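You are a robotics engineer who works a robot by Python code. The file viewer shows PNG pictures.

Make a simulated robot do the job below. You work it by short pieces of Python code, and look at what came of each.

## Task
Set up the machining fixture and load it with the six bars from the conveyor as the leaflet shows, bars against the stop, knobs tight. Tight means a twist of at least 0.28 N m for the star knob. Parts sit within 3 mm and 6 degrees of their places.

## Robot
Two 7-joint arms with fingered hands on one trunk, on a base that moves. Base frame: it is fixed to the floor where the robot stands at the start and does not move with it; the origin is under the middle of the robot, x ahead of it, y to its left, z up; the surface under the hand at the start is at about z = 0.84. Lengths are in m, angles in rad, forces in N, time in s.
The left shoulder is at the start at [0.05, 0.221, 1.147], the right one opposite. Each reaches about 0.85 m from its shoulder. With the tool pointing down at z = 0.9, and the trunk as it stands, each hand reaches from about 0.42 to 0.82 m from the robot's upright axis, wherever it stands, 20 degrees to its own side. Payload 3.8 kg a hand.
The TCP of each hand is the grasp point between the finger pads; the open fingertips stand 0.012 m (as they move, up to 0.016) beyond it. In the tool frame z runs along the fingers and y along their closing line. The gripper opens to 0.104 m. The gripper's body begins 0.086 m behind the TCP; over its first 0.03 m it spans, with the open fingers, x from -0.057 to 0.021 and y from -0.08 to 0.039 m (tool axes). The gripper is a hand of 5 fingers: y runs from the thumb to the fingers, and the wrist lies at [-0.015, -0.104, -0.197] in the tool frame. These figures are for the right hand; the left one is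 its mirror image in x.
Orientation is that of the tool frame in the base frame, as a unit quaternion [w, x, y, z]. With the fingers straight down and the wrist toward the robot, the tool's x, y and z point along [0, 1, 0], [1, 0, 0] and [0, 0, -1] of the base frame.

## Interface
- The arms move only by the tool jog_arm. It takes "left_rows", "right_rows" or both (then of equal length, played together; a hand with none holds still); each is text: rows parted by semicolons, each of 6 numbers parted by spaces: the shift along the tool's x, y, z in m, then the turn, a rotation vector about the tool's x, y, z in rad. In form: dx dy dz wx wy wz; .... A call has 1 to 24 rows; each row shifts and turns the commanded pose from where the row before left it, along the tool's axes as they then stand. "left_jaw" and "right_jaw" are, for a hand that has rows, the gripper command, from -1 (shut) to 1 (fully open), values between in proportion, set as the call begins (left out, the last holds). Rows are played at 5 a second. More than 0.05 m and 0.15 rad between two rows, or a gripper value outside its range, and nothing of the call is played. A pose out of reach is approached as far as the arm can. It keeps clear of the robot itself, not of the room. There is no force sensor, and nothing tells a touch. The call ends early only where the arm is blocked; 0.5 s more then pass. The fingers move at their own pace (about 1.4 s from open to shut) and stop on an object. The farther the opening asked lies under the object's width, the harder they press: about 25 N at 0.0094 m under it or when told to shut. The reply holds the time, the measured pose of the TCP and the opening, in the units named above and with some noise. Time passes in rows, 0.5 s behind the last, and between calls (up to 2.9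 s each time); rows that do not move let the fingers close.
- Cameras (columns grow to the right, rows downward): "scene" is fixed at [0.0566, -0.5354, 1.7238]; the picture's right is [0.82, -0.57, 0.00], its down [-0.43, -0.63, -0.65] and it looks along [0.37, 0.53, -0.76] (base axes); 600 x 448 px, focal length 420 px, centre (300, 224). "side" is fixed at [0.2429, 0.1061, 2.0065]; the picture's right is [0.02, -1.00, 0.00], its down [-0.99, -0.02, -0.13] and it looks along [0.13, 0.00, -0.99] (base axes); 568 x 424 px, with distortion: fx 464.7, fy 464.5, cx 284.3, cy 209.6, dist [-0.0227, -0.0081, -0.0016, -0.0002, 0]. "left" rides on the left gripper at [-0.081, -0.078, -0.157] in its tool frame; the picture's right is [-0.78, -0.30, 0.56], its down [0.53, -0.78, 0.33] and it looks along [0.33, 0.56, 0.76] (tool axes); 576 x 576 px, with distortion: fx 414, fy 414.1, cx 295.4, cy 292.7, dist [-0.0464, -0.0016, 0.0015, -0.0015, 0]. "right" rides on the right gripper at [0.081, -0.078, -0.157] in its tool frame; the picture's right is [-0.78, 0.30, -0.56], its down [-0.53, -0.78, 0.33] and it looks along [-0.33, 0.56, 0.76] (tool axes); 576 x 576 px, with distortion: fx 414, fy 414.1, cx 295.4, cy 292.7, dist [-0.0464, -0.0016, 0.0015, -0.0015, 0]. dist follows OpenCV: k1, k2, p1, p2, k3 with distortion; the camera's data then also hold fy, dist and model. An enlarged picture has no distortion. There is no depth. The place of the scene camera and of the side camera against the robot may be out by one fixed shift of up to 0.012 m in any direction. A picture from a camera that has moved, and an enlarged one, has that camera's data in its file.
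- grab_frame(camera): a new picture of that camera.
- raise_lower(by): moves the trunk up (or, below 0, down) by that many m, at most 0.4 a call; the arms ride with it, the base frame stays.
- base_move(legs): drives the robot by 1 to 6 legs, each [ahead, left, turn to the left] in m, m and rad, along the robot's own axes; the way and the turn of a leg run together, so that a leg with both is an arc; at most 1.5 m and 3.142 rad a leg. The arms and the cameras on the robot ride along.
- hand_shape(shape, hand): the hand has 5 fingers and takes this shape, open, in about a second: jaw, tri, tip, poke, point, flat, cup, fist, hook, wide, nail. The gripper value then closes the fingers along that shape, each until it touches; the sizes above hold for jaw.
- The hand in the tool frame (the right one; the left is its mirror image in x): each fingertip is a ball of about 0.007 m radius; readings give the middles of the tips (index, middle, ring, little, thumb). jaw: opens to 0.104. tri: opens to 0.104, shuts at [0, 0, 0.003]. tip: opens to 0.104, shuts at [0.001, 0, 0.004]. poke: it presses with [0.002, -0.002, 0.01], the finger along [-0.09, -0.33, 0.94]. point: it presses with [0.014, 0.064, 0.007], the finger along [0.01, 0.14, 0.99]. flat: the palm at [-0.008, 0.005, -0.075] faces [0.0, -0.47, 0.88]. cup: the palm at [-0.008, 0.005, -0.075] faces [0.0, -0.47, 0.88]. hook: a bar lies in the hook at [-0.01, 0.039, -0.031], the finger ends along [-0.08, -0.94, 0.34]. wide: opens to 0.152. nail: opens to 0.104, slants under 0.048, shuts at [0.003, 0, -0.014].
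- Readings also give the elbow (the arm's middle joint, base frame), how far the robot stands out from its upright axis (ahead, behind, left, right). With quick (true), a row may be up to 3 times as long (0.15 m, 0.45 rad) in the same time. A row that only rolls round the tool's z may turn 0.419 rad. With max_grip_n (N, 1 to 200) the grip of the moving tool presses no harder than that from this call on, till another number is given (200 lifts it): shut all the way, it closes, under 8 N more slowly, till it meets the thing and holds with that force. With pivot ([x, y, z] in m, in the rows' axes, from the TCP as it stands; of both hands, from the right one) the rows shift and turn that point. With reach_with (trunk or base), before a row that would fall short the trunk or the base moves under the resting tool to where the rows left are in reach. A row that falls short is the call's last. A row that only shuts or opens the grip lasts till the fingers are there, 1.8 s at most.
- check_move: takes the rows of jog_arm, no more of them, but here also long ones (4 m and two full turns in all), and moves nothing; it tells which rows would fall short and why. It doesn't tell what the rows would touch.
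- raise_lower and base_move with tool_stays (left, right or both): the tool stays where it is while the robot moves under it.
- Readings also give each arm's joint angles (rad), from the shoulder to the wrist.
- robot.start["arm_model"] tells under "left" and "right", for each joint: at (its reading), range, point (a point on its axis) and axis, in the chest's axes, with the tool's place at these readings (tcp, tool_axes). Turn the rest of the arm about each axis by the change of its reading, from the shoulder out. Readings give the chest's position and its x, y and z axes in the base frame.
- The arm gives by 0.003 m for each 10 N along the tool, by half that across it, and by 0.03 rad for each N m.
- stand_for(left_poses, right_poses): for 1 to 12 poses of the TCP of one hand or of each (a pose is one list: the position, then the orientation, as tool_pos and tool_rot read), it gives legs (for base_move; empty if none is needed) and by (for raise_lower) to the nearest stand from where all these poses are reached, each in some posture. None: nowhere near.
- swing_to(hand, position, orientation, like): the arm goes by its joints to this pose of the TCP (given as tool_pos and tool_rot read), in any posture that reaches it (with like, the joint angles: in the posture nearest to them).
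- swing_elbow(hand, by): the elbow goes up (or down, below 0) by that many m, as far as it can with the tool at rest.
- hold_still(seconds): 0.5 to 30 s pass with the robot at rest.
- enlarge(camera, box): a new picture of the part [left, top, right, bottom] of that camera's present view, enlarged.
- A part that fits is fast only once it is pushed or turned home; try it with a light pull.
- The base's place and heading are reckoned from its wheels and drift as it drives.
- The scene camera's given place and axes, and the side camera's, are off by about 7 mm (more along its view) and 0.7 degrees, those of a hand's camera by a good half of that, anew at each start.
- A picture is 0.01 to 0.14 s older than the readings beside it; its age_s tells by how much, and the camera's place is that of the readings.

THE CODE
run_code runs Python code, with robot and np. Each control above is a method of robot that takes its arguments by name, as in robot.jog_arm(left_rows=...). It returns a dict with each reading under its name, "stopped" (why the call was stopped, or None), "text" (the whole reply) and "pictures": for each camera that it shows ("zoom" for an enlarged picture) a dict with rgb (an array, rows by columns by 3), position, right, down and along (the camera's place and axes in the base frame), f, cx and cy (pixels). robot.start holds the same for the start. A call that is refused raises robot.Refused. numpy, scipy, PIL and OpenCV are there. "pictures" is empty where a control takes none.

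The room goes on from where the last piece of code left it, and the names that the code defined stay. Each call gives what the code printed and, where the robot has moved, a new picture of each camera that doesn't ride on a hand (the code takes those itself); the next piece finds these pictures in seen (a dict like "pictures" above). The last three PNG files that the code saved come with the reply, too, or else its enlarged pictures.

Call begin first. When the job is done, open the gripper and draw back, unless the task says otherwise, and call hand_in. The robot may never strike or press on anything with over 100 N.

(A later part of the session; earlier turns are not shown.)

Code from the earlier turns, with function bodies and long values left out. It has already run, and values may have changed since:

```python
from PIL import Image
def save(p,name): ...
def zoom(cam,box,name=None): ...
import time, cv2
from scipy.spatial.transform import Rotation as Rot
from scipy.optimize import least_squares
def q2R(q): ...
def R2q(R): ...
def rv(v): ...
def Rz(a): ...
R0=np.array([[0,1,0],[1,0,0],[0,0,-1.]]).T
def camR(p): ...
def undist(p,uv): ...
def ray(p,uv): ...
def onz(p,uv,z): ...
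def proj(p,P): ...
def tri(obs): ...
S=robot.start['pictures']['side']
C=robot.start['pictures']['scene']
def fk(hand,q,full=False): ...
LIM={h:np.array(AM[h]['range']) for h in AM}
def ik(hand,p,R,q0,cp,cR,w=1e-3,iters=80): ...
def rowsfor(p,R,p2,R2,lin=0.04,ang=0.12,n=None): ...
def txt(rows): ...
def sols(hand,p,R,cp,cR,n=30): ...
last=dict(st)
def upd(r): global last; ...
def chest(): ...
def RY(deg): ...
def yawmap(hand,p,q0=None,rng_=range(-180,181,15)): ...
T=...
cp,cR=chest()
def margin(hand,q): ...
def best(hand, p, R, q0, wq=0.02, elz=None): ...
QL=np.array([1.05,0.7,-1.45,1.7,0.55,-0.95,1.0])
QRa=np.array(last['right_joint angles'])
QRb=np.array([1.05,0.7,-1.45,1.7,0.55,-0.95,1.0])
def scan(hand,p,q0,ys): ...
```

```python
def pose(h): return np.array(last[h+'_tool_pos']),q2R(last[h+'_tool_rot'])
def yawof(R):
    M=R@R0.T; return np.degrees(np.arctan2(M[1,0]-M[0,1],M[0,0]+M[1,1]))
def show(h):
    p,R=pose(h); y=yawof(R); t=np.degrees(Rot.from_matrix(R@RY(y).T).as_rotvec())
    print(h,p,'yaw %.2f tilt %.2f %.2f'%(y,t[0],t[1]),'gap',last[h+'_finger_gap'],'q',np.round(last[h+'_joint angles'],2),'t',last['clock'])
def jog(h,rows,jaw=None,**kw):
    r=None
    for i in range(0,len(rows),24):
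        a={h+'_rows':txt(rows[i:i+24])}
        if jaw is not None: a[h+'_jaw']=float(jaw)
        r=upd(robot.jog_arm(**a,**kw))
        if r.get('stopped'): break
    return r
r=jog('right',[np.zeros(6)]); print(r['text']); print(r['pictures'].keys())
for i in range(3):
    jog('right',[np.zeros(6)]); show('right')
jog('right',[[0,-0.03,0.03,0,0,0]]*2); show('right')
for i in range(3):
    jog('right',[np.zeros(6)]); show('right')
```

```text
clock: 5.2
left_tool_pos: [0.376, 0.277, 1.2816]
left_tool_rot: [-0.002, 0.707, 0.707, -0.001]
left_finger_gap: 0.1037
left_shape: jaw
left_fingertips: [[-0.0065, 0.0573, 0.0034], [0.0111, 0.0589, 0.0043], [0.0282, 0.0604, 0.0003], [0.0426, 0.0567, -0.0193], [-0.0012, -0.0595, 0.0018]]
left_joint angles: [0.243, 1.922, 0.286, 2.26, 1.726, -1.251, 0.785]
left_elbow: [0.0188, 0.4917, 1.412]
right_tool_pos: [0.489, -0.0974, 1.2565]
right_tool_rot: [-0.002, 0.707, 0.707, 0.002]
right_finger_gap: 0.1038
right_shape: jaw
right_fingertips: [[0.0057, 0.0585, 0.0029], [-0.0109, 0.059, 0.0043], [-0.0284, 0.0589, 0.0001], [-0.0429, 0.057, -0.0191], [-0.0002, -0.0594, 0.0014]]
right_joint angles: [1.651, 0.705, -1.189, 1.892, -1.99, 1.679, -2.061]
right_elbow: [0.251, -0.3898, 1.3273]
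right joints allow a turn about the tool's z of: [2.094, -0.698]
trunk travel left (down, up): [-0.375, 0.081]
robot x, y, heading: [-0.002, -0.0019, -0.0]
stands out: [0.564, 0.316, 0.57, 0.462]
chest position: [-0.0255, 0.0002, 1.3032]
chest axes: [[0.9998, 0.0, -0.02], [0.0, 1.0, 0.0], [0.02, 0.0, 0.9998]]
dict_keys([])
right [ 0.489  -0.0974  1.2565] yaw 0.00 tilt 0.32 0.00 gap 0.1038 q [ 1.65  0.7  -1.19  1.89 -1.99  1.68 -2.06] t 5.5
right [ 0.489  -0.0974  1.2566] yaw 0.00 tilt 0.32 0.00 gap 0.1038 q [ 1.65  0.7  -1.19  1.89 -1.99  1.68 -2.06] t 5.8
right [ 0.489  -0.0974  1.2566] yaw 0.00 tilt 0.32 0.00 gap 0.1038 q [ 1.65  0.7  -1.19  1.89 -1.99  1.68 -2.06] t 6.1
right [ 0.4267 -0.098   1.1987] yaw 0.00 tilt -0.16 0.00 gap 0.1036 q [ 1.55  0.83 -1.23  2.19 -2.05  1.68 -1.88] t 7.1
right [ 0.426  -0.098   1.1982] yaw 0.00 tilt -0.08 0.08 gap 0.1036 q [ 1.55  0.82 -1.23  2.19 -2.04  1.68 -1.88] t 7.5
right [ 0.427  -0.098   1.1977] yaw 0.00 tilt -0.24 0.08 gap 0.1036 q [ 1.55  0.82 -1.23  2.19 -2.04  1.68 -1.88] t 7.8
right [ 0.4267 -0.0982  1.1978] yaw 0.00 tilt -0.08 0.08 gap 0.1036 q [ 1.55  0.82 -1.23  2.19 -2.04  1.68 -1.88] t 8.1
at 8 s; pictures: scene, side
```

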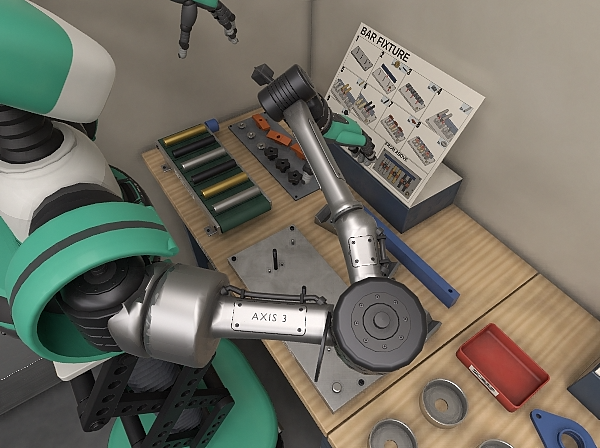

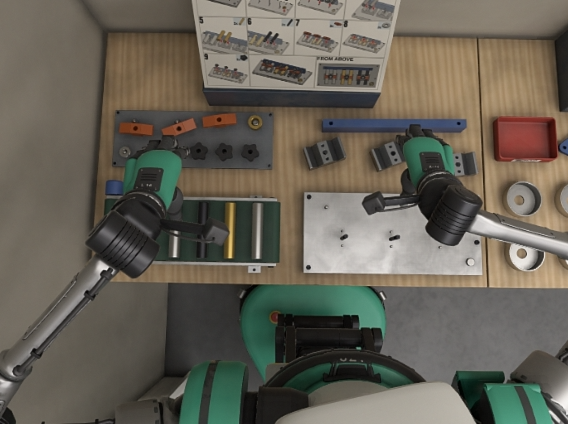

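```python
cmd={}
def sync(h): cmd[h]=pose(h)
sync('left'); cmd['right']=(np.array([0.4273,-0.0975,1.197]),R0.copy())
def play(h,rows,jaw=None,**kw):
    r=jog(h,rows,jaw,**kw)
    p,R=cmd[h]; p=p.copy()
    for w in rows:
        w=np.asarray(w,float); p=p+R@w[:3]; R=R@rv(w[3:])
    cmd[h]=(p,R)
    if r.get('stopped') or 'short' in r['text']:
        print('!!',r['text'][:600]); sync(h)
    return r
def go(h,p=None,R=None,lin=0.04,ang=0.12,jaw=None,n=None,wait=0,**kw):
    p0,R_=cmd[h]
    rows=rowsfor(p0,R_,p0 if p is None else np.asarray(p,float),R_ if R is None else R,lin,ang,n)+[np.zeros(6)]*wait
    return play(h,rows,jaw,**kw)
def chk(h,p,R):
    p0,R_=cmd[h]; r=robot.check_move(**{h+'_rows':txt(rowsfor(p0,R_,np.asarray(p,float),R,n=12))}); return r['text'].split('\n')[0]
def grab(cam,name=None):
    p=robot.grab_frame(camera=cam)['pictures'][cam]
    if name: save(p,name)
    return p
def zoomat(cam,full,P,half=48,name=None):
    u,v=proj(full,P); H,W=full['rgb'].shape[:2]; hv=half*H/W
    u=np.clip(u,half,W-half); v=np.clip(v,hv,H-hv)
    return zoom(cam,[round(u-half),round(v-hv),round(u+half),round(v+hv)],name)
print(chk('right',(0.40,-0.02,1.08),RY(-90)))
go('right',(0.40,-0.02,1.08),RY(-90),wait=2); show('right')
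f=grab('right','a.png')
t=time.time()
z=zoomat('right',f,(0.33,-0.147,0.92),60,'b.png'); print(time.time()-t)
print({k:v for k,v in z.items() if k!='rgb'})
```

```text
every row is in reach
right [ 0.3994 -0.0201  1.081 ] yaw -90.11 tilt -0.11 0.00 gap 0.1036 q [ 1.89  0.08 -1.96  1.57 -1.37  1.86 -0.18] t 11.5
1.773040533065796
{'position': array([0.48  , 0.0582, 1.2374]), 'right': array([-0.7775, -0.2934,  0.5562]), 'down': array([-0.5327,  0.7773, -0.3346]), 'along': array([-0.3342, -0.5565, -0.7607]), 'f': 1981.6, 'cx': 284.8, 'cy': 157.1, 'age_s': 0.022}
at 11 s; pictures: scene, side, a.png, b.png
```

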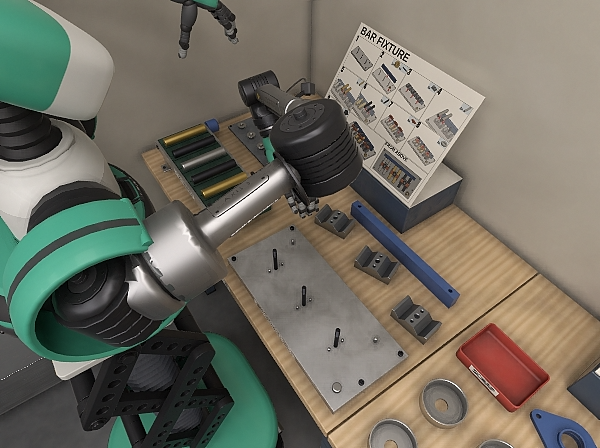

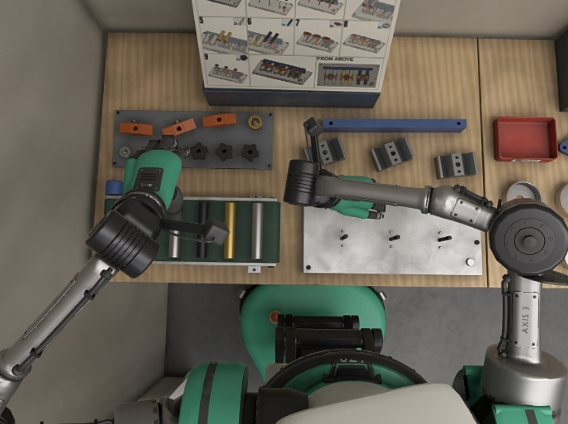

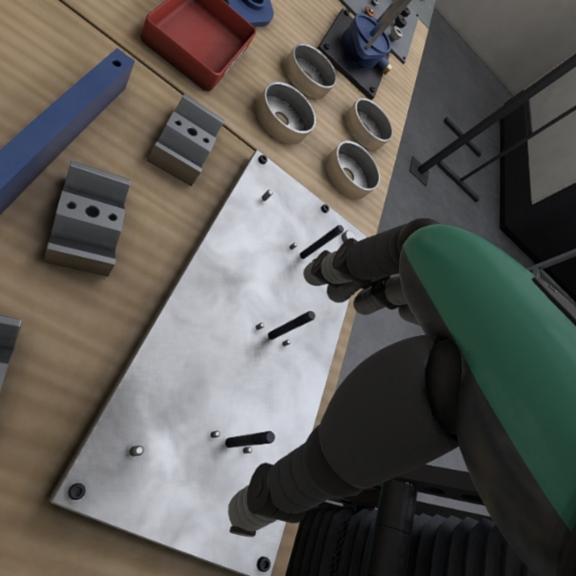

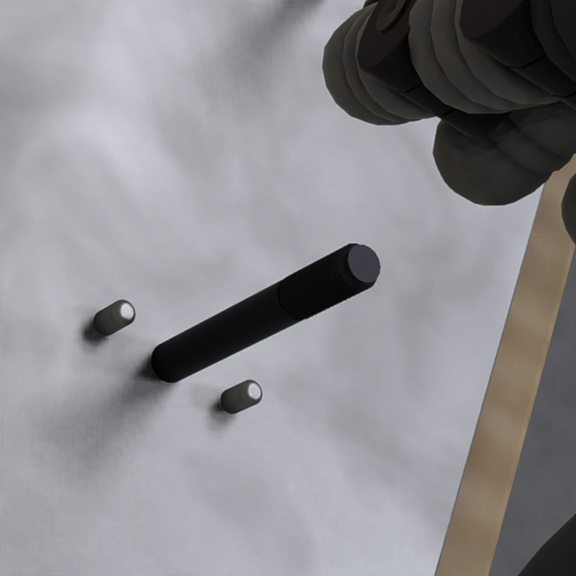

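```python
from scipy import ndimage as ndi
from PIL import ImageDraw
def rect(p,P,half,res):
    n=int(round(half/res)); g=np.arange(-n,n+1)*res
    # image: up = +x, left = +y
    X,Y=np.meshgrid(P[0]-g,P[1]-g,indexing='ij')
    uv=proj(p,np.c_[X.ravel(),Y.ravel(),np.full(X.size,P[2])]).astype(np.float32)
    im=cv2.remap(np.asarray(p['rgb']).astype(np.uint8),uv[:,0].reshape(X.shape),uv[:,1].reshape(X.shape),cv2.INTER_CUBIC,borderMode=cv2.BORDER_REPLICATE)
    return im,n
def disc(p,P,r,search=0.005,sign=1,rtol=0.15,res=None):
    P=np.asarray(P,float); res=res or max(r/16,0.00008)
    im,n=rect(p,P,search+r*1.6,res)
    g=ndi.gaussian_filter(np.sqrt(im.astype(float).mean(2)+4),1.2)
    gy,gx=np.gradient(g); mag=np.hypot(gx,gy); s=np.percentile(mag,85)+0.01
    nx,ny=gx/(mag+s),gy/(mag+s)
    bestv=(-9,)
    for rr in np.linspace(1-rtol,1+rtol,7)*r/res:
        m=int(rr+3); yy,xx=np.mgrid[-m:m+1,-m:m+1]; d=np.hypot(xx,yy)+1e-9; w=np.exp(-0.5*((d-rr)/0.8)**2); w/=w.sum()
        if sign==0:
            c2=(nx*nx-ny*ny); s2=2*nx*ny
            sc=cv2.filter2D(c2,-1,w*(xx*xx-yy*yy)/d**2)+cv2.filter2D(s2,-1,w*2*xx*yy/d**2)
        else: sc=-sign*(cv2.filter2D(nx,-1,w*xx/d)+cv2.filter2D(ny,-1,w*yy/d))
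        Y,X=np.mgrid[-n:n+1,-n:n+1]; sc2=np.where(np.hypot(X,Y)*res>search,-9,sc)
        i,j=np.unravel_index(sc2.argmax(),sc.shape)
        if sc[i,j]>bestv[0]:
            di=np.clip(0.5*(sc[i-1,j]-sc[i+1,j])/(sc[i-1,j]-2*sc[i,j]+sc[i+1,j]-1e-12),-1,1); dj=np.clip(0.5*(sc[i,j-1]-sc[i,j+1])/(sc[i,j-1]-2*sc[i,j]+sc[i,j+1]-1e-12),-1,1)
            bestv=(sc[i,j],i+di,j+dj,rr)
    v,i,j,rr=bestv
    Q=np.array([P[0]-(i-n)*res,P[1]-(j-n)*res,P[2]])
    k=140/im.shape[0]; t=cv2.resize((255*(im/255.)**0.7).astype(np.uint8),(140,140),interpolation=cv2.INTER_AREA)
    cv2.circle(t,(int(((j+.5)*k-.5)*16),int(((i+.5)*k-.5)*16)),int(rr*k*16),(255,0,0),1,cv2.LINE_AA,4)
    return dict(P=Q,uv=proj(p,Q),score=float(v),r=rr*res,thumb=t)
def montage(items,name,cols=7):
    rows=(len(items)+cols-1)//cols; M=Image.new('RGB',(cols*142,rows*142)); d=ImageDraw.Draw(M)
    for k,(lab,t) in enumerate(items):
        M.paste(Image.fromarray(t),(k%cols*142,k//cols*142)); d.text((k%cols*142+2,k//cols*142+1),lab,fill=(255,255,0))
    M.save(name)
def inview(p,P,m=25):
    u,v=proj(p,P); H,W=p['rgb'].shape[:2]
    return m<u<W-m and m<v<H-m and (np.asarray(P)-p['position'])@p['along']>0.03
F={'st1':[0.329,-0.032,0.96],'st2':[0.329,-0.147,0.96],'st3':[0.329,-0.262,0.96],'d1f':[0.347,-0.032,0.898],'d1n':[0.311,-0.032,0.898],'d2f':[0.347,-0.147,0.898],'d2n':[0.311,-0.147,0.898],'d3f':[0.347,-0.262,0.898],'d3n':[0.311,-0.262,0.898],'rL':[0.4034,0.007,0.905],'rR':[0.4034,-0.303,0.905]}
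F={k:np.array(v) for k,v in F.items()}
f1=f
Z1=[z]+[zoomat('right',f,P,70) for P in [(0.33,-0.03,0.92),F['rL'],(0.37,-0.28,0.92)]]
ZC=[zoomat('scene',C,P,50) for P in [(0.36,-0.02,0.92),(0.33,-0.147,0.92),(0.36,-0.28,0.92)]]
ZS=[zoomat('side',S,P,48) for P in [(0.33,-0.08,0.92),(0.35,-0.26,0.92)]]
items=[]
for nm,ZZ in [('R',Z1),('C',ZC),('S',ZS)]:
    for k,P in F.items():
        for zz in ZZ:
            if inview(zz,P):
                im,n=rect(zz,P,0.025,0.025/70); items.append((nm+k,im[:140,:140])); break
montage(items,'a.png')
```

```text
at 11 s; pictures: a.png
```

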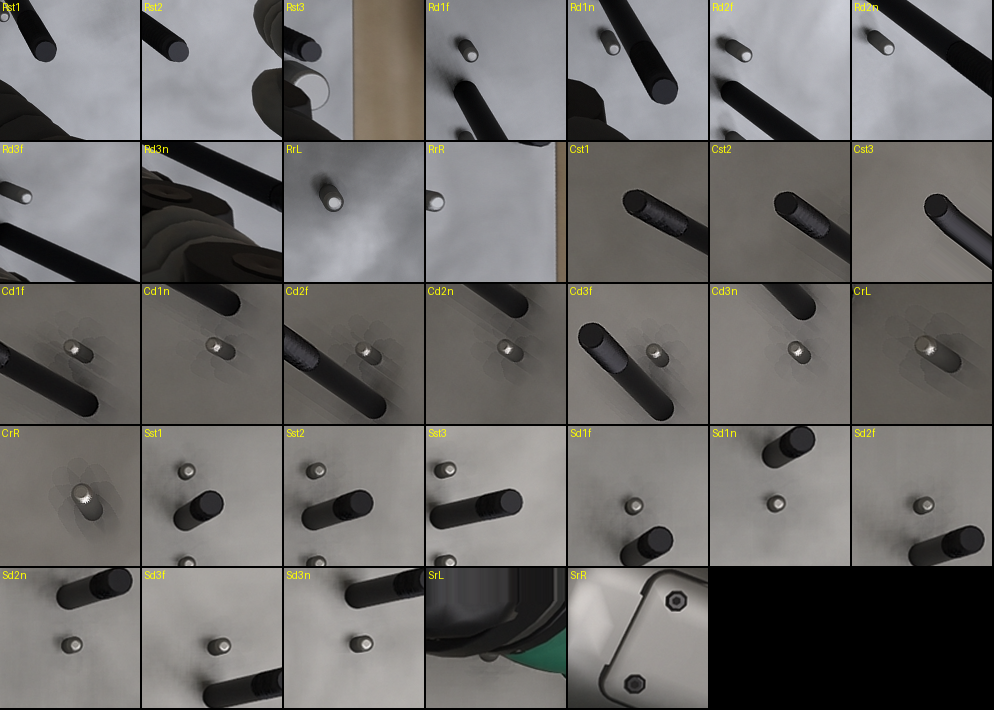

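```python
for k in F: F[k]=F[k]+[0.001,0,-0.016]
VIEWS=[]
def camTool(h):
    m=1 if h=='right' else -1
    return np.array([0.081*m,-0.078,-0.157]),np.array([[-0.78,0.30*m,-0.56*m],[-0.53*m,-0.78,0.33],[-0.33*m,0.56,0.76]]).T
def handmask(h,uv):
    u,v=uv
    if h=='left': u=576-u
    poly=np.array([(576,290),(430,210),(330,245),(298,270),(335,312),(385,325),(330,380),(250,460),(222,530),(250,545),(300,530),(410,465),(460,470),(540,576),(576,576)],np.float32)
    return cv2.pointPolygonTest(poly,(float(u),float(v)),True)>-6
def capture(h,feats,half=62):
    f=grab(h); ZZ=[]
    todo=[k for k in feats if inview(f,feats[k],15) and not handmask(h,proj(f,feats[k]))]
    vis=list(todo)
    while todo:
        uv=np.array([proj(f,feats[k]) for k in todo])
        near=[i for i in range(len(todo)) if np.abs(uv[i]-uv[0]).max()<2*half-45]
        while np.ptp(uv[near],axis=0).max()>2*half-45: near.pop()
        c=(uv[near].max(0)+uv[near].min(0))/2; c=np.clip(c,half,576-half)
        zz=zoom(h,[round(c[0]-half),round(c[1]-half),round(c[0]+half),round(c[1]+half)])
        ZZ.append((zz,[todo[i] for i in near])); todo=[k for i,k in enumerate(todo) if i not in near]
    V=dict(h=h,f=f,Z=ZZ,pose=pose(h),q=list(last[h+'_joint angles'])); VIEWS.append(V); return V
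capture('right',F)
t=time.time()
for p,R in [((0.40,-0.08,1.05),RY(-130)),((0.42,-0.2,1.04),RY(-175))]:
    c=chk('right',p,R); print(c)
    if c.startswith('every'):
        go('right',p,R,wait=3); show('right'); V=capture('right',F); print([z[1] for z in V['Z']],time.time()-t)
save(VIEWS[-2]['f'],'a.png'); save(VIEWS[-1]['f'],'b.png')
```

```text
every row is in reach
right [ 0.3994 -0.079   1.0499] yaw -129.99 tilt 0.08 0.22 gap 0.1036 q [ 1.79  0.24 -1.99  1.47 -1.15  1.85  0.27] t 13.3
[['st2', 'd2f', 'd2n'], ['st3', 'd3f', 'd3n'], ['d1f'], ['rL'], ['rR']] 10.643012762069702
every row is in reach
right [ 0.4208 -0.2008  1.041 ] yaw -175.06 tilt -0.08 -0.08 gap 0.1036 q [ 1.8   0.59 -2.06  1.4  -0.95  1.76  0.61] t 15.4
[['st2', 'd2f', 'd2n'], ['st3', 'd3f', 'd3n'], ['rL'], ['rR']] 22.38043236732483
at 15 s; pictures: scene, side, a.png, b.png
```

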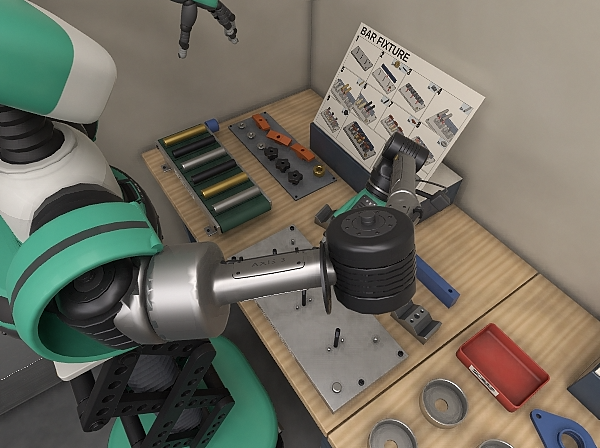

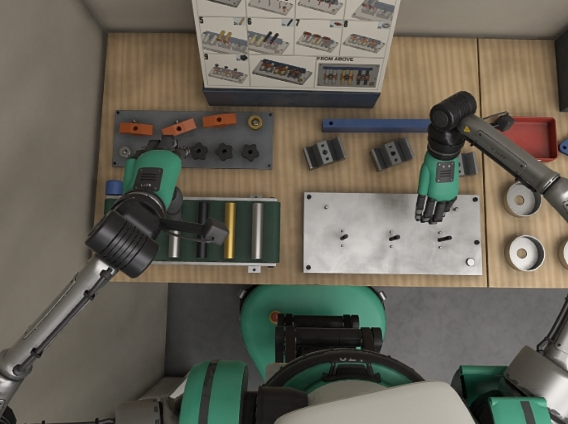

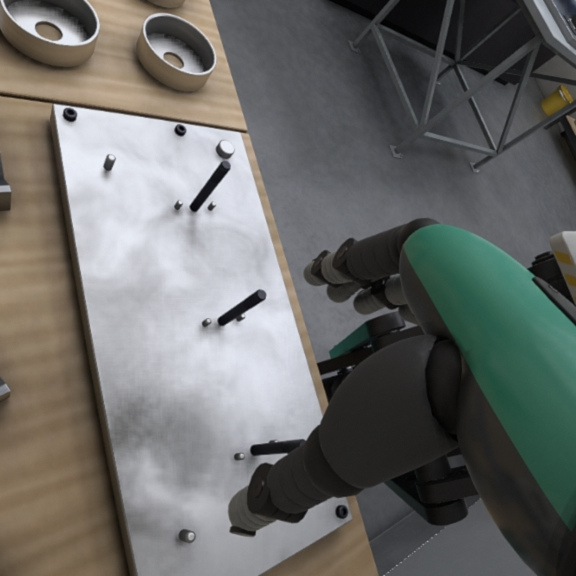

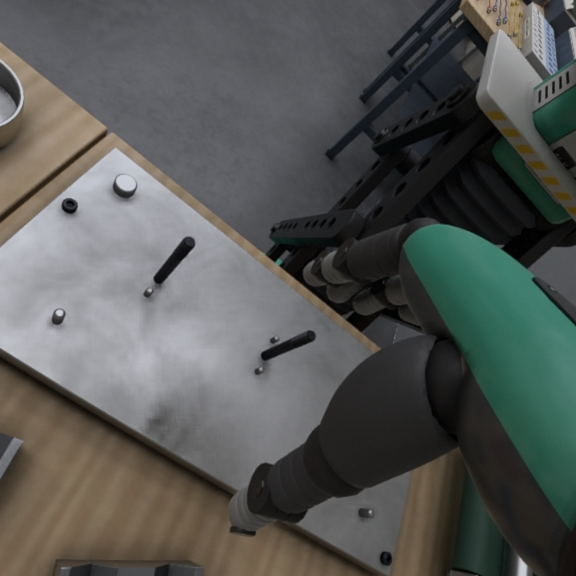

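```python
def RT(yaw,tx=0,ty=0): return rv(np.radians([tx,ty,0]))@RY(yaw)
t=time.time()
for p,R in [((0.36,-0.12,1.06),RT(-120,20,-10)),((0.36,-0.15,1.02),RT(-75,0,0)),((0.33,-0.02,1.04),RT(-50,0,0)),((0.36,-0.10,1.05),RT(-20,10,25)),((0.34,0.03,1.04),RT(-10,0,20))]:
    c=chk('right',p,R); print(c)
    if c.startswith('every'):
        go('right',p,R,wait=3); show('right'); V=capture('right',F); print([z[1] for z in V['Z']],time.time()-t)
M=np.concatenate([cv2.resize(np.asarray(V['f']['rgb']).astype(np.uint8),(288,288)) for V in VIEWS[3:]],1); Image.fromarray(M).save('a.png')
```

```text
every row is in reach
right [ 0.3601 -0.1206  1.0591] yaw -120.14 tilt 19.99 -10.04 gap 0.1036 q [ 1.92  0.71 -1.99  2.07 -1.36  1.52  0.22] t 17.9
[['st2', 'd2f', 'd2n'], ['st3', 'd3f', 'd3n'], ['d1f', 'd1n'], ['rL'], ['rR']] 14.59433126449585
every row is in reach
right [ 0.3591 -0.1506  1.0193] yaw -74.94 tilt 0.00 0.00 gap 0.1036 q [ 1.95  0.48 -2.18  2.12 -1.7   1.66 -0.27] t 20.2
[['st2', 'd2f', 'd2n'], ['d3f', 'd3n'], ['rR']] 25.106313467025757
every row is in reach
right [ 0.3307 -0.0201  1.0393] yaw -49.87 tilt -0.19 0.18 gap 0.1036 q [ 1.92  0.15 -2.01  2.08 -1.71  1.68 -0.39] t 21.8
[['st1', 'd1f', 'd1n'], ['st2', 'd2f', 'd2n'], ['rL']] 35.11687231063843
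every row is in reach
right [ 0.3599 -0.1007  1.051 ] yaw -20.10 tilt 10.23 24.93 gap 0.1036 q [ 1.96  0.78 -2.05  2.14 -1.65  1.26 -1.45] t 23.6
[['st1', 'd1f', 'd1n'], ['st2', 'd2f', 'd2n'], ['rL']] 44.0357985496521
every row is in reach
right [0.3398 0.0302 1.0418] yaw -9.88 tilt 0.10 20.09 gap 0.1036 q [ 1.89  0.28 -1.96  1.98 -1.7   1.32 -1.28] t 25.2
[['st1', 'd1f', 'd1n'], ['rL']] 51.374212980270386
at 25 s; pictures: scene, side, a.png
```

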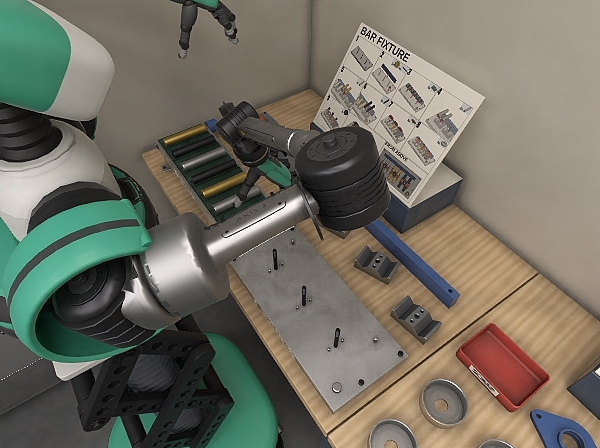

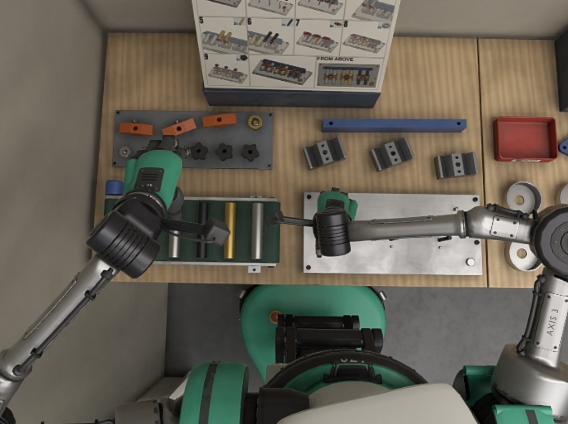

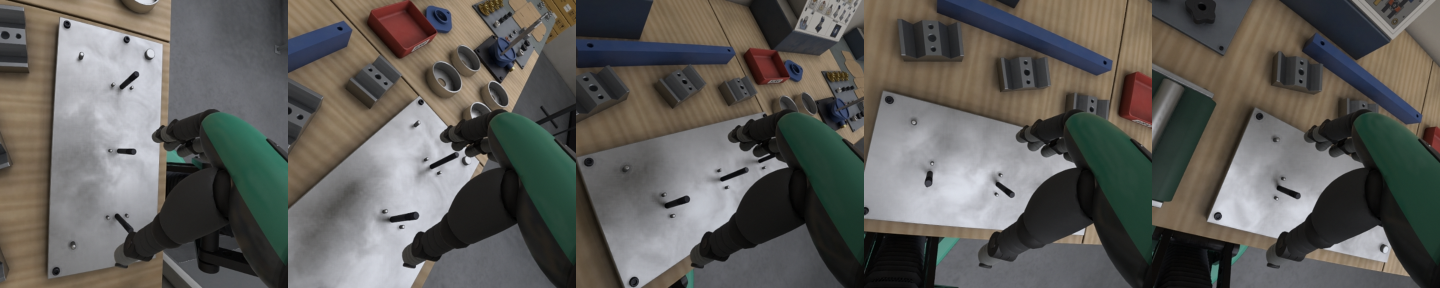

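```python
RAD={k:(0.004 if k.startswith('st') else 0.0016 if k.startswith('d') else 0.0022) for k in F}
OBS=[]; items=[]
for i,V in enumerate(VIEWS):
    for zz,ks in V['Z']:
        for k in ks:
            d=disc(zz,F[k],RAD[k],search=0.008,sign=0 if k.startswith('st') else 1)
            OBS.append(dict(v=i,k=k,p=zz,uv=d['uv'],score=d['score'])); items.append(('%d %s %.2f %.1f'%(i,k,d['score'],d['r']*1e3),d['thumb']))
montage(items,'a.png',9)
```

```text
at 25 s; pictures: a.png
```

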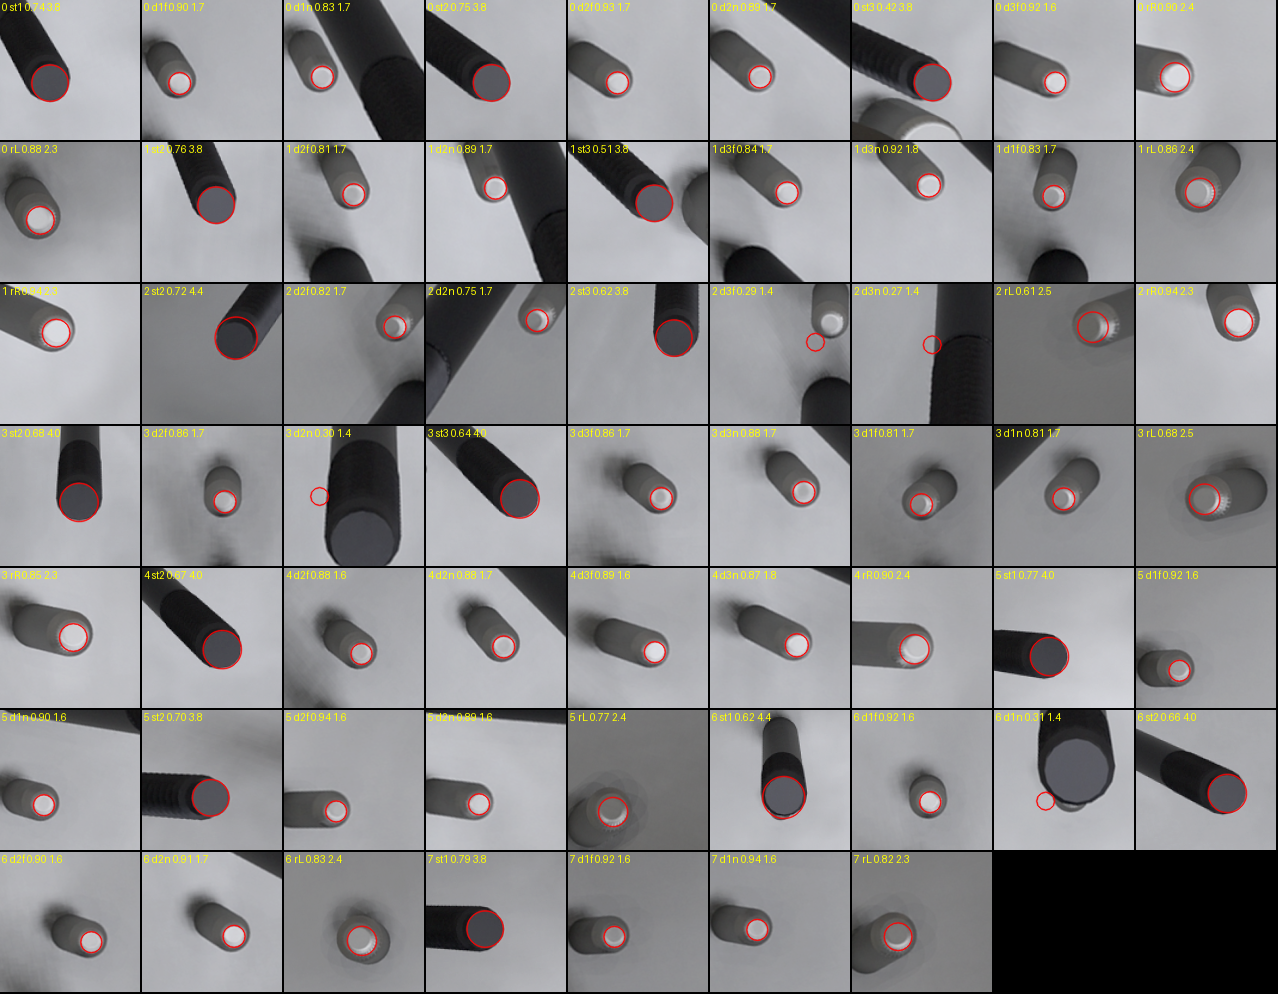

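```python
CAL={'right':np.zeros(6),'left':np.zeros(6),'scene':np.zeros(6),'side':np.zeros(6)}
def corr(p,c):
    R=camR(p); R2=R@rv(c[3:]); q=dict(p); q['position']=np.asarray(p['position'])+R@c[:3]; q['right'],q['down'],q['along']=R2.T; return q
def BA(OBS,cams,fixed={},verbose=True):
    ks=sorted({o['k'] for o in OBS if o['k'] not in fixed})
    pre=[(o['cam'],o['k'],np.asarray(o['p']['position']),camR(o['p']),undist(o['p'],o['uv'])[0]) for o in OBS]
    x0=np.r_[np.concatenate([CAL[c] for c in cams]),np.concatenate([F[k] for k in ks]) if ks else []]
    def un(x):
        cal=dict(CAL); cal.update({c:x[6*i:6*i+6] for i,c in enumerate(cams)})
        P=dict(fixed); P.update({k:x[6*len(cams)+3*i:][:3] for i,k in enumerate(ks)}); return cal,P
    def f(x):
        cal,P=un(x); Rc={c:rv(cal[c][3:]) for c in cal}; out=[]
        for c,k,pos,R,n in pre:
            v=Rc[c].T@(R.T@(P[k]-pos)-cal[c][:3]); out.append((v[:2]-n*v[2])*1e3)
        return np.r_[np.ravel(out),np.concatenate([np.r_[cal[c][:3]/0.1,cal[c][3:]/0.2] for c in cams])]
    s=least_squares(f,x0,loss='soft_l1',f_scale=0.3,x_scale=1e-3)
    cal,P=un(s.x); res=f(s.x)[:2*len(OBS)].reshape(-1,2)
    cov=np.linalg.pinv(s.jac.T@s.jac)*np.mean(res**2)
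    if verbose:
        print('rms mm',np.sqrt(np.mean(res**2)))
        for i,c in enumerate(cams): print(c,cal[c],'sd',np.sqrt(np.diag(cov))[6*i:6*i+6])
    return cal,P,res
for o in OBS: o['cam']='right'
O=[o for o in OBS if o['score']>0.4]
cal,P,res=BA(O,['right'])
for k in P: print(k,P[k])
for i in range(len(VIEWS)):
    m=np.array([o['v']==i for o in O]); print(i,res[m].mean(0),res[m].std(0))
```

```text
rms mm 0.5148388440008366
right [ 0.0007 -0.0002 -0.0012  0.0063 -0.0047  0.0064] sd [0.0014 0.0016 0.0011 0.004  0.0036 0.0028]
d1f [ 0.3461 -0.0313  0.8716]
d1n [ 0.31   -0.0312  0.872 ]
d2f [ 0.3459 -0.152   0.8716]
d2n [ 0.3097 -0.152   0.8715]
d3f [ 0.346  -0.2724  0.8725]
d3n [ 0.3101 -0.2725  0.8722]
rL [0.4047 0.0087 0.8777]
rR [ 0.4045 -0.3129  0.878 ]
st1 [ 0.3281 -0.0304  0.9404]
st2 [ 0.3279 -0.1516  0.9389]
st3 [ 0.328  -0.2719  0.9393]
0 [-0.6054 -0.567 ] [0.2138 0.1102]
1 [0.5003 0.5476] [0.107  0.1455]
2 [ 0.0662 -0.0576] [0.1152 0.2687]
3 [-0.067  -0.2511] [0.143  0.2587]
4 [-0.0009  0.0513] [0.148  0.1151]
5 [0.1346 0.1066] [0.1807 0.2047]
6 [-0.0262 -0.0822] [0.2858 0.2047]
7 [-0.1065  1.8504] [0.0749 0.1174]
at 25 s; pictures: none, as the robot has not moved
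```

```python
CAL.update(cal); F.update(P)
RAD={k:(0.0039 if k.startswith('st') else 0.00165 if k.startswith('d') else 0.00235) for k in F}
def zc(cam,f,P,half=62,name=None): return corr(zoomat(cam,f,P,half,name),CAL[cam])
def test():
    f=grab('right'); zz=zc('right',f,(F['d1f']+F['d1n'])/2)
    e=np.mean([disc(zz,F[k],RAD[k],0.005)['P']-F[k] for k in ['d1f','d1n']],0)
    print('err mm',e[:2]*1e3,'cam',zz['position'],zz['along'],'age',zz['age_s'],last['robot x, y, heading'],last['chest position']); return e
test()
upd(robot.hold_still(seconds=1.0)); test()
p0,R_=cmd['right']
for d in [(0.04,0,0),(0,-0.04,0),(0,0.04,0),(0,0,0.04),(-0.03,0,0)]:
    go('right',p0+d); go('right',p0,wait=4); print(d); test()
```

```text
err mm [1.8099 0.6652] cam [0.3354 0.123  1.2106] [ 0.2052 -0.4168 -0.8855] age 0.05 [-0.002, -0.002, -0.0] [-0.0233, -0.0003, 1.3062]
err mm [ 0.0923 -1.8064] cam [0.3347 0.1217 1.2108] [ 0.2027 -0.418  -0.8856] age 0.052 [-0.002, -0.0019, -0.0] [-0.0256, 0.0011, 1.3064]
(0.04, 0, 0)
err mm [-0.0233 -1.7685] cam [0.3348 0.1216 1.2111] [ 0.2029 -0.4179 -0.8855] age 0.04 [-0.002, -0.0019, -0.0] [-0.0258, 0.001, 1.3064]
(0, -0.04, 0)
err mm [ 0.0878 -1.762 ] cam [0.3346 0.1212 1.2107] [ 0.2028 -0.4177 -0.8857] age 0.028 [-0.002, -0.0019, -0.0] [-0.0255, -0.0001, 1.3075]
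(0, 0.04, 0)
err mm [ 0.0939 -1.7008] cam [0.3349 0.1218 1.2107] [ 0.2026 -0.4177 -0.8857] age 0.033 [-0.002, -0.0019, -0.0] [-0.0255, -0.0004, 1.3075]
(0, 0, 0.04)
err mm [ 1.5401 -0.4762] cam [0.3368 0.123  1.2111] [ 0.2021 -0.4168 -0.8862] age 0.053 [-0.002, -0.0019, -0.0] [-0.0247, -0.0015, 1.3064]
(-0.03, 0, 0)
err mm [ 1.4965 -0.4208] cam [0.3368 0.1225 1.2111] [ 0.2018 -0.4169 -0.8863] age 0.024 [-0.002, -0.0019, -0.0] [-0.0249, 0.0017, 1.3063]
at 37 s; pictures: scene, side, 120_zoom.png, 124_zoom.png, 128_zoom.png
```

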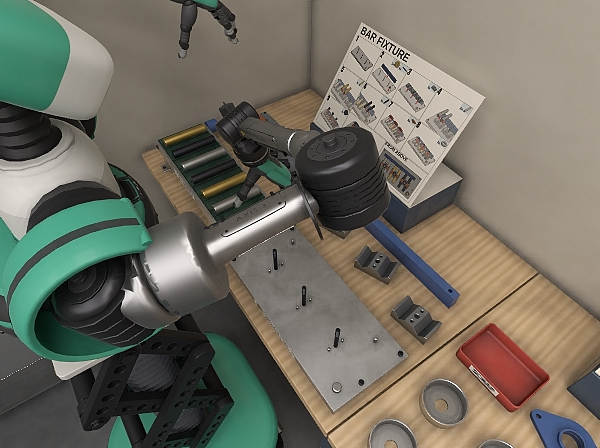

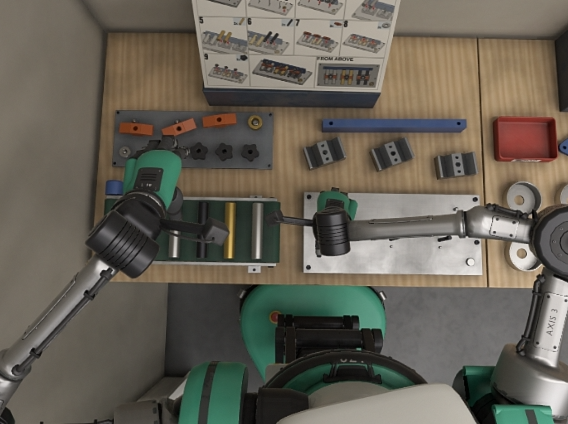

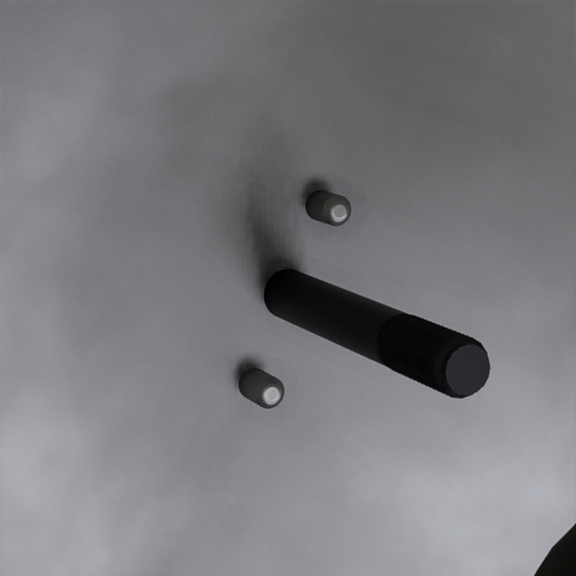

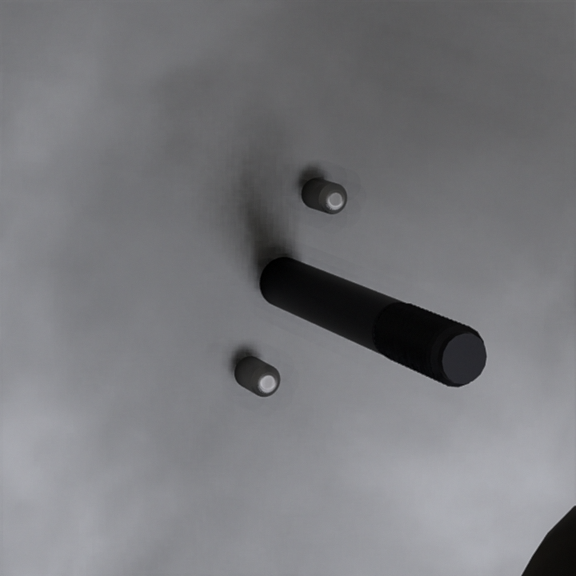

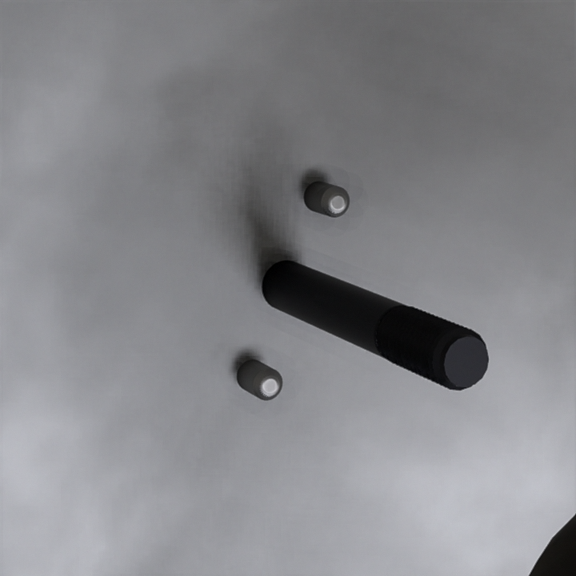

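```python
def BA2(OBS,cams,fixed={},sp=0.0006,sr=0.002,dist=[],verbose=True,sig=0.12,free=None):
    ks=sorted({o['k'] for o in OBS if o['k'] not in fixed}); vs=sorted({o['v'] for o in OBS if o['cam'] in('left','right')})
    ci={c:i for i,c in enumerate(CAL)}; ki={k:i for i,k in enumerate(ks+list(fixed))}; vi={v:i for i,v in enumerate(vs)}
    pos=np.array([o['p']['position'] for o in OBS]); Rm=np.array([camR(o['p']) for o in OBS]); nn=np.array([undist(o['p'],o['uv'])[0] for o in OBS])
    oc=np.array([ci[o['cam']] for o in OBS]); ok=np.array([ki[o['k']] for o in OBS]); ov=np.array([vi[o['v']] if o['cam'] in('left','right') else len(vs) for o in OBS])
    w=np.array([1/o.get('sig',sig if o['cam'] in('left','right') else 0.25) for o in OBS])
    nc,nk=6*len(cams),3*len(ks)
    x0=np.r_[np.ravel([CAL[c] for c in cams]),np.ravel([F[k] for k in ks]),np.zeros(6*len(vs))]
    def un(x):
        cal=np.array([x[6*cams.index(c):][:6] if c in cams else CAL[c] for c in CAL])
        P=np.r_[x[nc:nc+nk].reshape(-1,3),np.array(list(fixed.values())).reshape(-1,3)]
        return cal,P,np.r_[x[nc+nk:].reshape(-1,6),np.zeros((1,6))]
    def raw(x):
        cal,P,dv=un(x); c=cal[oc]+dv[ov]
        v=np.einsum('nji,nj->ni',Rm,P[ok]-pos)-c[:,:3]; v=Rot.from_rotvec(c[:,3:]).inv().apply(v)
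        return (v[:,:2]-nn*v[:,2:])*1e3
    def f(x):
        cal,P,dv=un(x); r=raw(x)*w[:,None]; r=r/(1+(r**2).sum(1,keepdims=True)/6)**0.25
        pr=[np.r_[cal[ci[c]][:3]/(0.004 if c in('left','right') else 0.02),cal[ci[c]][3:]/(0.007 if c in('left','right') else 0.02)] for c in cams]
        return np.r_[r.ravel(),np.ravel(pr),(dv[:,:3]/sp).ravel(),(dv[:,3:]/sr).ravel(),[(np.linalg.norm(P[ki[a]]-P[ki[b]])-d)/0.0001 for a,b,d in dist]]
    s=least_squares(f,x0,x_scale=1e-3); cal,P,dv=un(s.x); res=raw(s.x); sd=np.sqrt(np.diag(np.linalg.pinv(s.jac.T@s.jac)))
    if verbose:
        print('rms mm',np.sqrt(np.mean(res**2)),'cost',2*s.cost,'n',len(s.fun)-len(x0))
        for i,c in enumerate(cams): print(c,cal[ci[c]],'sd',sd[6*i:6*i+6])
    return {c:cal[ci[c]] for c in CAL},{k:P[ki[k]] for k in ks},res,dict(zip(vs,dv))
# fixed cameras: first guesses from the earlier rough triangulation
Fold={'st1':[0.329,-0.032,0.96],'st2':[0.329,-0.147,0.96],'st3':[0.329,-0.262,0.96],'d1f':[0.347,-0.032,0.898],'d1n':[0.311,-0.032,0.898],'d2f':[0.347,-0.147,0.898],'d2n':[0.311,-0.147,0.898],'d3f':[0.347,-0.262,0.898],'d3n':[0.311,-0.262,0.898],'rL':[0.4034,0.007,0.905],'rR':[0.4034,-0.303,0.905]}
items=[]; OF=[]
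for cam,ZZ in [('scene',ZC),('side',ZS)]:
    for k,P in Fold.items():
        if cam=='side' and k[0]=='r': continue
        for zz in ZZ:
            if inview(zz,P):
                d=disc(zz,P,RAD[k],0.007,sign=0 if k[0]=='s' else 1,rtol=0.08); items.append((cam+k+' %.2f'%d['score'],d['thumb'])); OF.append(dict(v=cam,cam=cam,k=k,p=zz,uv=d['uv'],score=d['score'])); break
montage(items,'a.png')
cal,P,res,dv=BA2(O,['right'])
for k in P: print(k,P[k])
cal,P,res,dv=BA2(O+OF,['right','scene','side'])
for k in P: print(k,P[k])
print(res[len(O):].T); print(np.array(list(dv.values())))
```

```text
rms mm 0.07420687227306651 cost 48.57542466366361 n 87
right [-0.0005 -0.0018  0.0007  0.0009 -0.0033  0.0052] sd [0.0008 0.0007 0.0018 0.0018 0.0016 0.0027]
d1f [ 0.3462 -0.0317  0.8704]
d1n [ 0.31   -0.0318  0.8701]
d2f [ 0.346  -0.1521  0.8704]
d2n [ 0.3099 -0.152   0.8703]
d3f [ 0.346  -0.2722  0.8706]
d3n [ 0.3098 -0.2723  0.8702]
rL [0.4048 0.0083 0.8769]
rR [ 0.4043 -0.3125  0.8762]
st1 [ 0.3284 -0.0312  0.938 ]
st2 [ 0.3282 -0.1518  0.9377]
st3 [ 0.3284 -0.2718  0.9381]
rms mm 0.17904176429871793 cost 87.13508288626232 n 127
right [-0.0005 -0.0019  0.0005  0.0007 -0.0033  0.0051] sd [0.0007 0.0007 0.0017 0.0017 0.0015 0.0026]
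scene [-0.0033  0.012  -0.0066 -0.0027  0.0011 -0.0034] sd [0.0029 0.0027 0.0039 0.0026 0.003  0.0028]
side [-0.0071  0.0001  0.0024  0.0005  0.0039  0.0029] sd [0.0031 0.0033 0.0046 0.0029 0.0028 0.003 ]
d1f [ 0.3462 -0.0317  0.8705]
d1n [ 0.3101 -0.0316  0.8705]
d2f [ 0.346  -0.1521  0.8704]
d2n [ 0.3098 -0.152   0.8703]
d3f [ 0.3459 -0.2724  0.8705]
d3n [ 0.31   -0.272   0.8709]
rL [0.4048 0.0083 0.877 ]
rR [ 0.4044 -0.3124  0.8766]
st1 [ 0.3285 -0.0311  0.9383]
st2 [ 0.3283 -0.1518  0.9378]
st3 [ 0.3282 -0.272   0.938 ]
[[-0.0441  0.0202  0.0762  0.1127 -0.1467  0.16   -0.2541  0.0811 -0.049  -0.0493 -0.086  -0.1195  0.0787 -0.0015  0.0309  0.0261  0.0277 -0.0044  0.0512
  -0.098 ]
 [ 0.0767  0.2346 -0.2819 -0.0351  1.7106 -0.4547 -0.4663 -0.2059  0.2599 -0.1168  0.5015 -0.0158  0.0385 -0.0338 -0.0264 -0.0429  0.048   0.1066  0.0439
  -0.1218]]
[[-0.0004 -0.0007 -0.0002  0.001  -0.0009 -0.0004]
 [ 0.0002  0.0004  0.0001  0.0004 -0.0001 -0.0012]
 [-0.     -0.0001  0.0004 -0.0005 -0.0008 -0.0012]
 [-0.0001 -0.0001  0.      0.0019 -0.0001  0.0002]
 [-0.0003  0.0002  0.0003 -0.0003  0.0001  0.0004]
 [ 0.0003 -0.0001 -0.0005 -0.0002  0.0002  0.0015]
 [-0.     -0.0005  0.0003 -0.0001  0.0011  0.0005]
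 [ 0.0003  0.0007 -0.0005 -0.0023  0.0003  0.0005]]
at 37 s; pictures: a.png
```

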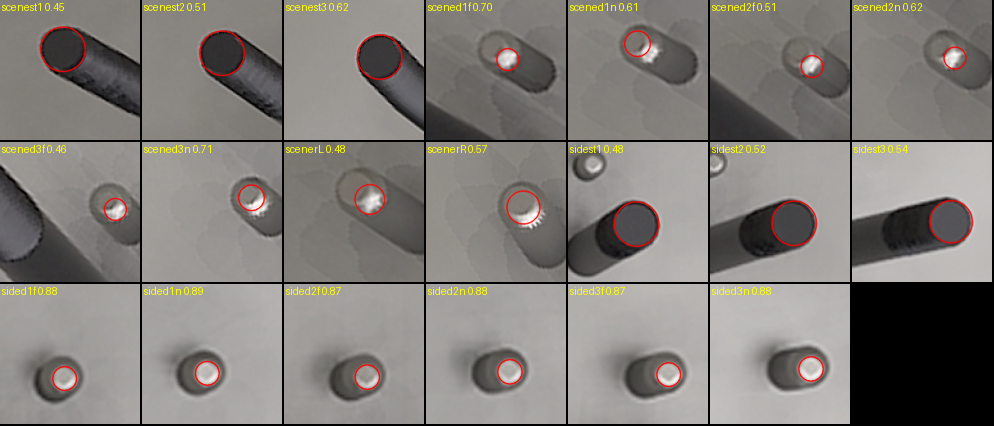

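```python
OF=[o for o in OF if not(o['cam']=='scene' and o['k'][0]!='s')]
CAL['right']=cal['right']; CAL['scene']=cal['scene']; CAL['side']=cal['side']; F.update(P)
def simswing(h,q1,n=10):
    cp,cR=chest(); q0=np.array(last[h+'_joint angles'])
    for s in np.linspace(0,1,n):
        p,R,pts,_=fk(h,q0+(q1-q0)*s,True); p=cp+cR@p; R=cR@R
        print('  tcp',np.round(p,3),'wrist',np.round(cp+cR@pts[5],3),'elbow',np.round(cp+cR@pts[3],3),'cam',np.round(p+R@camTool(h)[0],3))
q,e,el=best('left',(0.40,0.27,1.12),R0,QL); print(q,e,el); simswing('left',q)
go('right',(0.38,-0.05,1.12),RY(-20))
p=(0.40,-0.52,1.12); print(chk('right',p,RY(-60)))
```

```text
[ 1.3284  1.5206 -1.266   2.3777  1.0853 -1.2003  0.9427] 7.396943017745576e-05 [0.0584 0.513  1.3034]
  tcp [0.376 0.278 1.282] wrist [0.271 0.293 1.479] elbow [0.02  0.495 1.414] cam [0.298 0.197 1.439]
  tcp [0.379 0.298 1.265] wrist [0.274 0.31  1.462] elbow [0.013 0.501 1.399] cam [0.305 0.215 1.423]
  tcp [0.382 0.311 1.247] wrist [0.276 0.322 1.443] elbow [0.01  0.506 1.383] cam [0.311 0.228 1.406]
  tcp [0.385 0.318 1.227] wrist [0.279 0.329 1.424] elbow [0.009 0.51  1.367] cam [0.315 0.235 1.387]
  tcp [0.388 0.32  1.207] wrist [0.282 0.332 1.404] elbow [0.012 0.513 1.351] cam [0.319 0.238 1.368]
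  tcp [0.391 0.316 1.188] wrist [0.285 0.329 1.385] elbow [0.017 0.515 1.337] cam [0.323 0.235 1.349]
  tcp [0.394 0.308 1.169] wrist [0.289 0.323 1.366] elbow [0.025 0.515 1.325] cam [0.325 0.228 1.33 ]
  tcp [0.397 0.297 1.151] wrist [0.292 0.313 1.349] elbow [0.035 0.515 1.315] cam [0.325 0.217 1.312]
  tcp [0.399 0.284 1.135] wrist [0.294 0.3   1.332] elbow [0.046 0.515 1.308] cam [0.325 0.204 1.294]
  tcp [0.4  0.27 1.12] wrist [0.296 0.285 1.317] elbow [0.058 0.513 1.303] cam [0.322 0.189 1.277]
every row is in reach
at 38 s; pictures: scene, side
```

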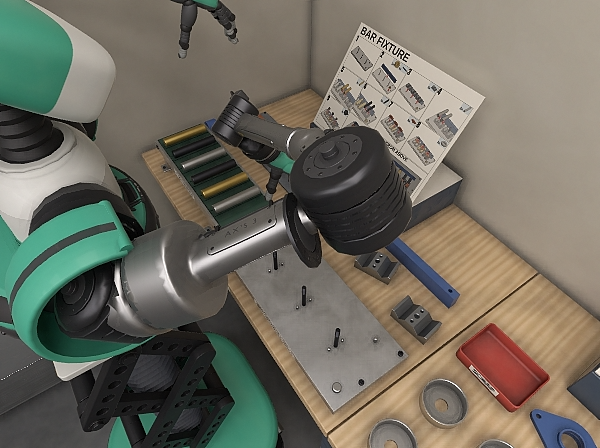

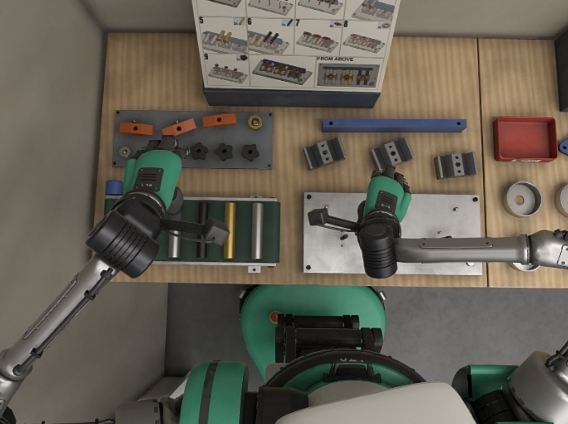

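```python
go('right',(0.40,-0.52,1.12),RY(-60),wait=2); show('right')
a=zoom('side',[70,230,230,400],'a.png'); zw=corr(a,CAL['side'])
b=zoom('scene',[120,40,340,204],'b.png'); zw2=corr(b,CAL['scene'])
```

```text
right [ 0.4002 -0.5217  1.1177] yaw -59.73 tilt 0.25 -0.05 gap 0.1037 q [ 2.16  1.7  -2.06  2.   -2.22  1.53 -1.79] t 41.3
at 41 s; pictures: scene, side, a.png, b.png
```

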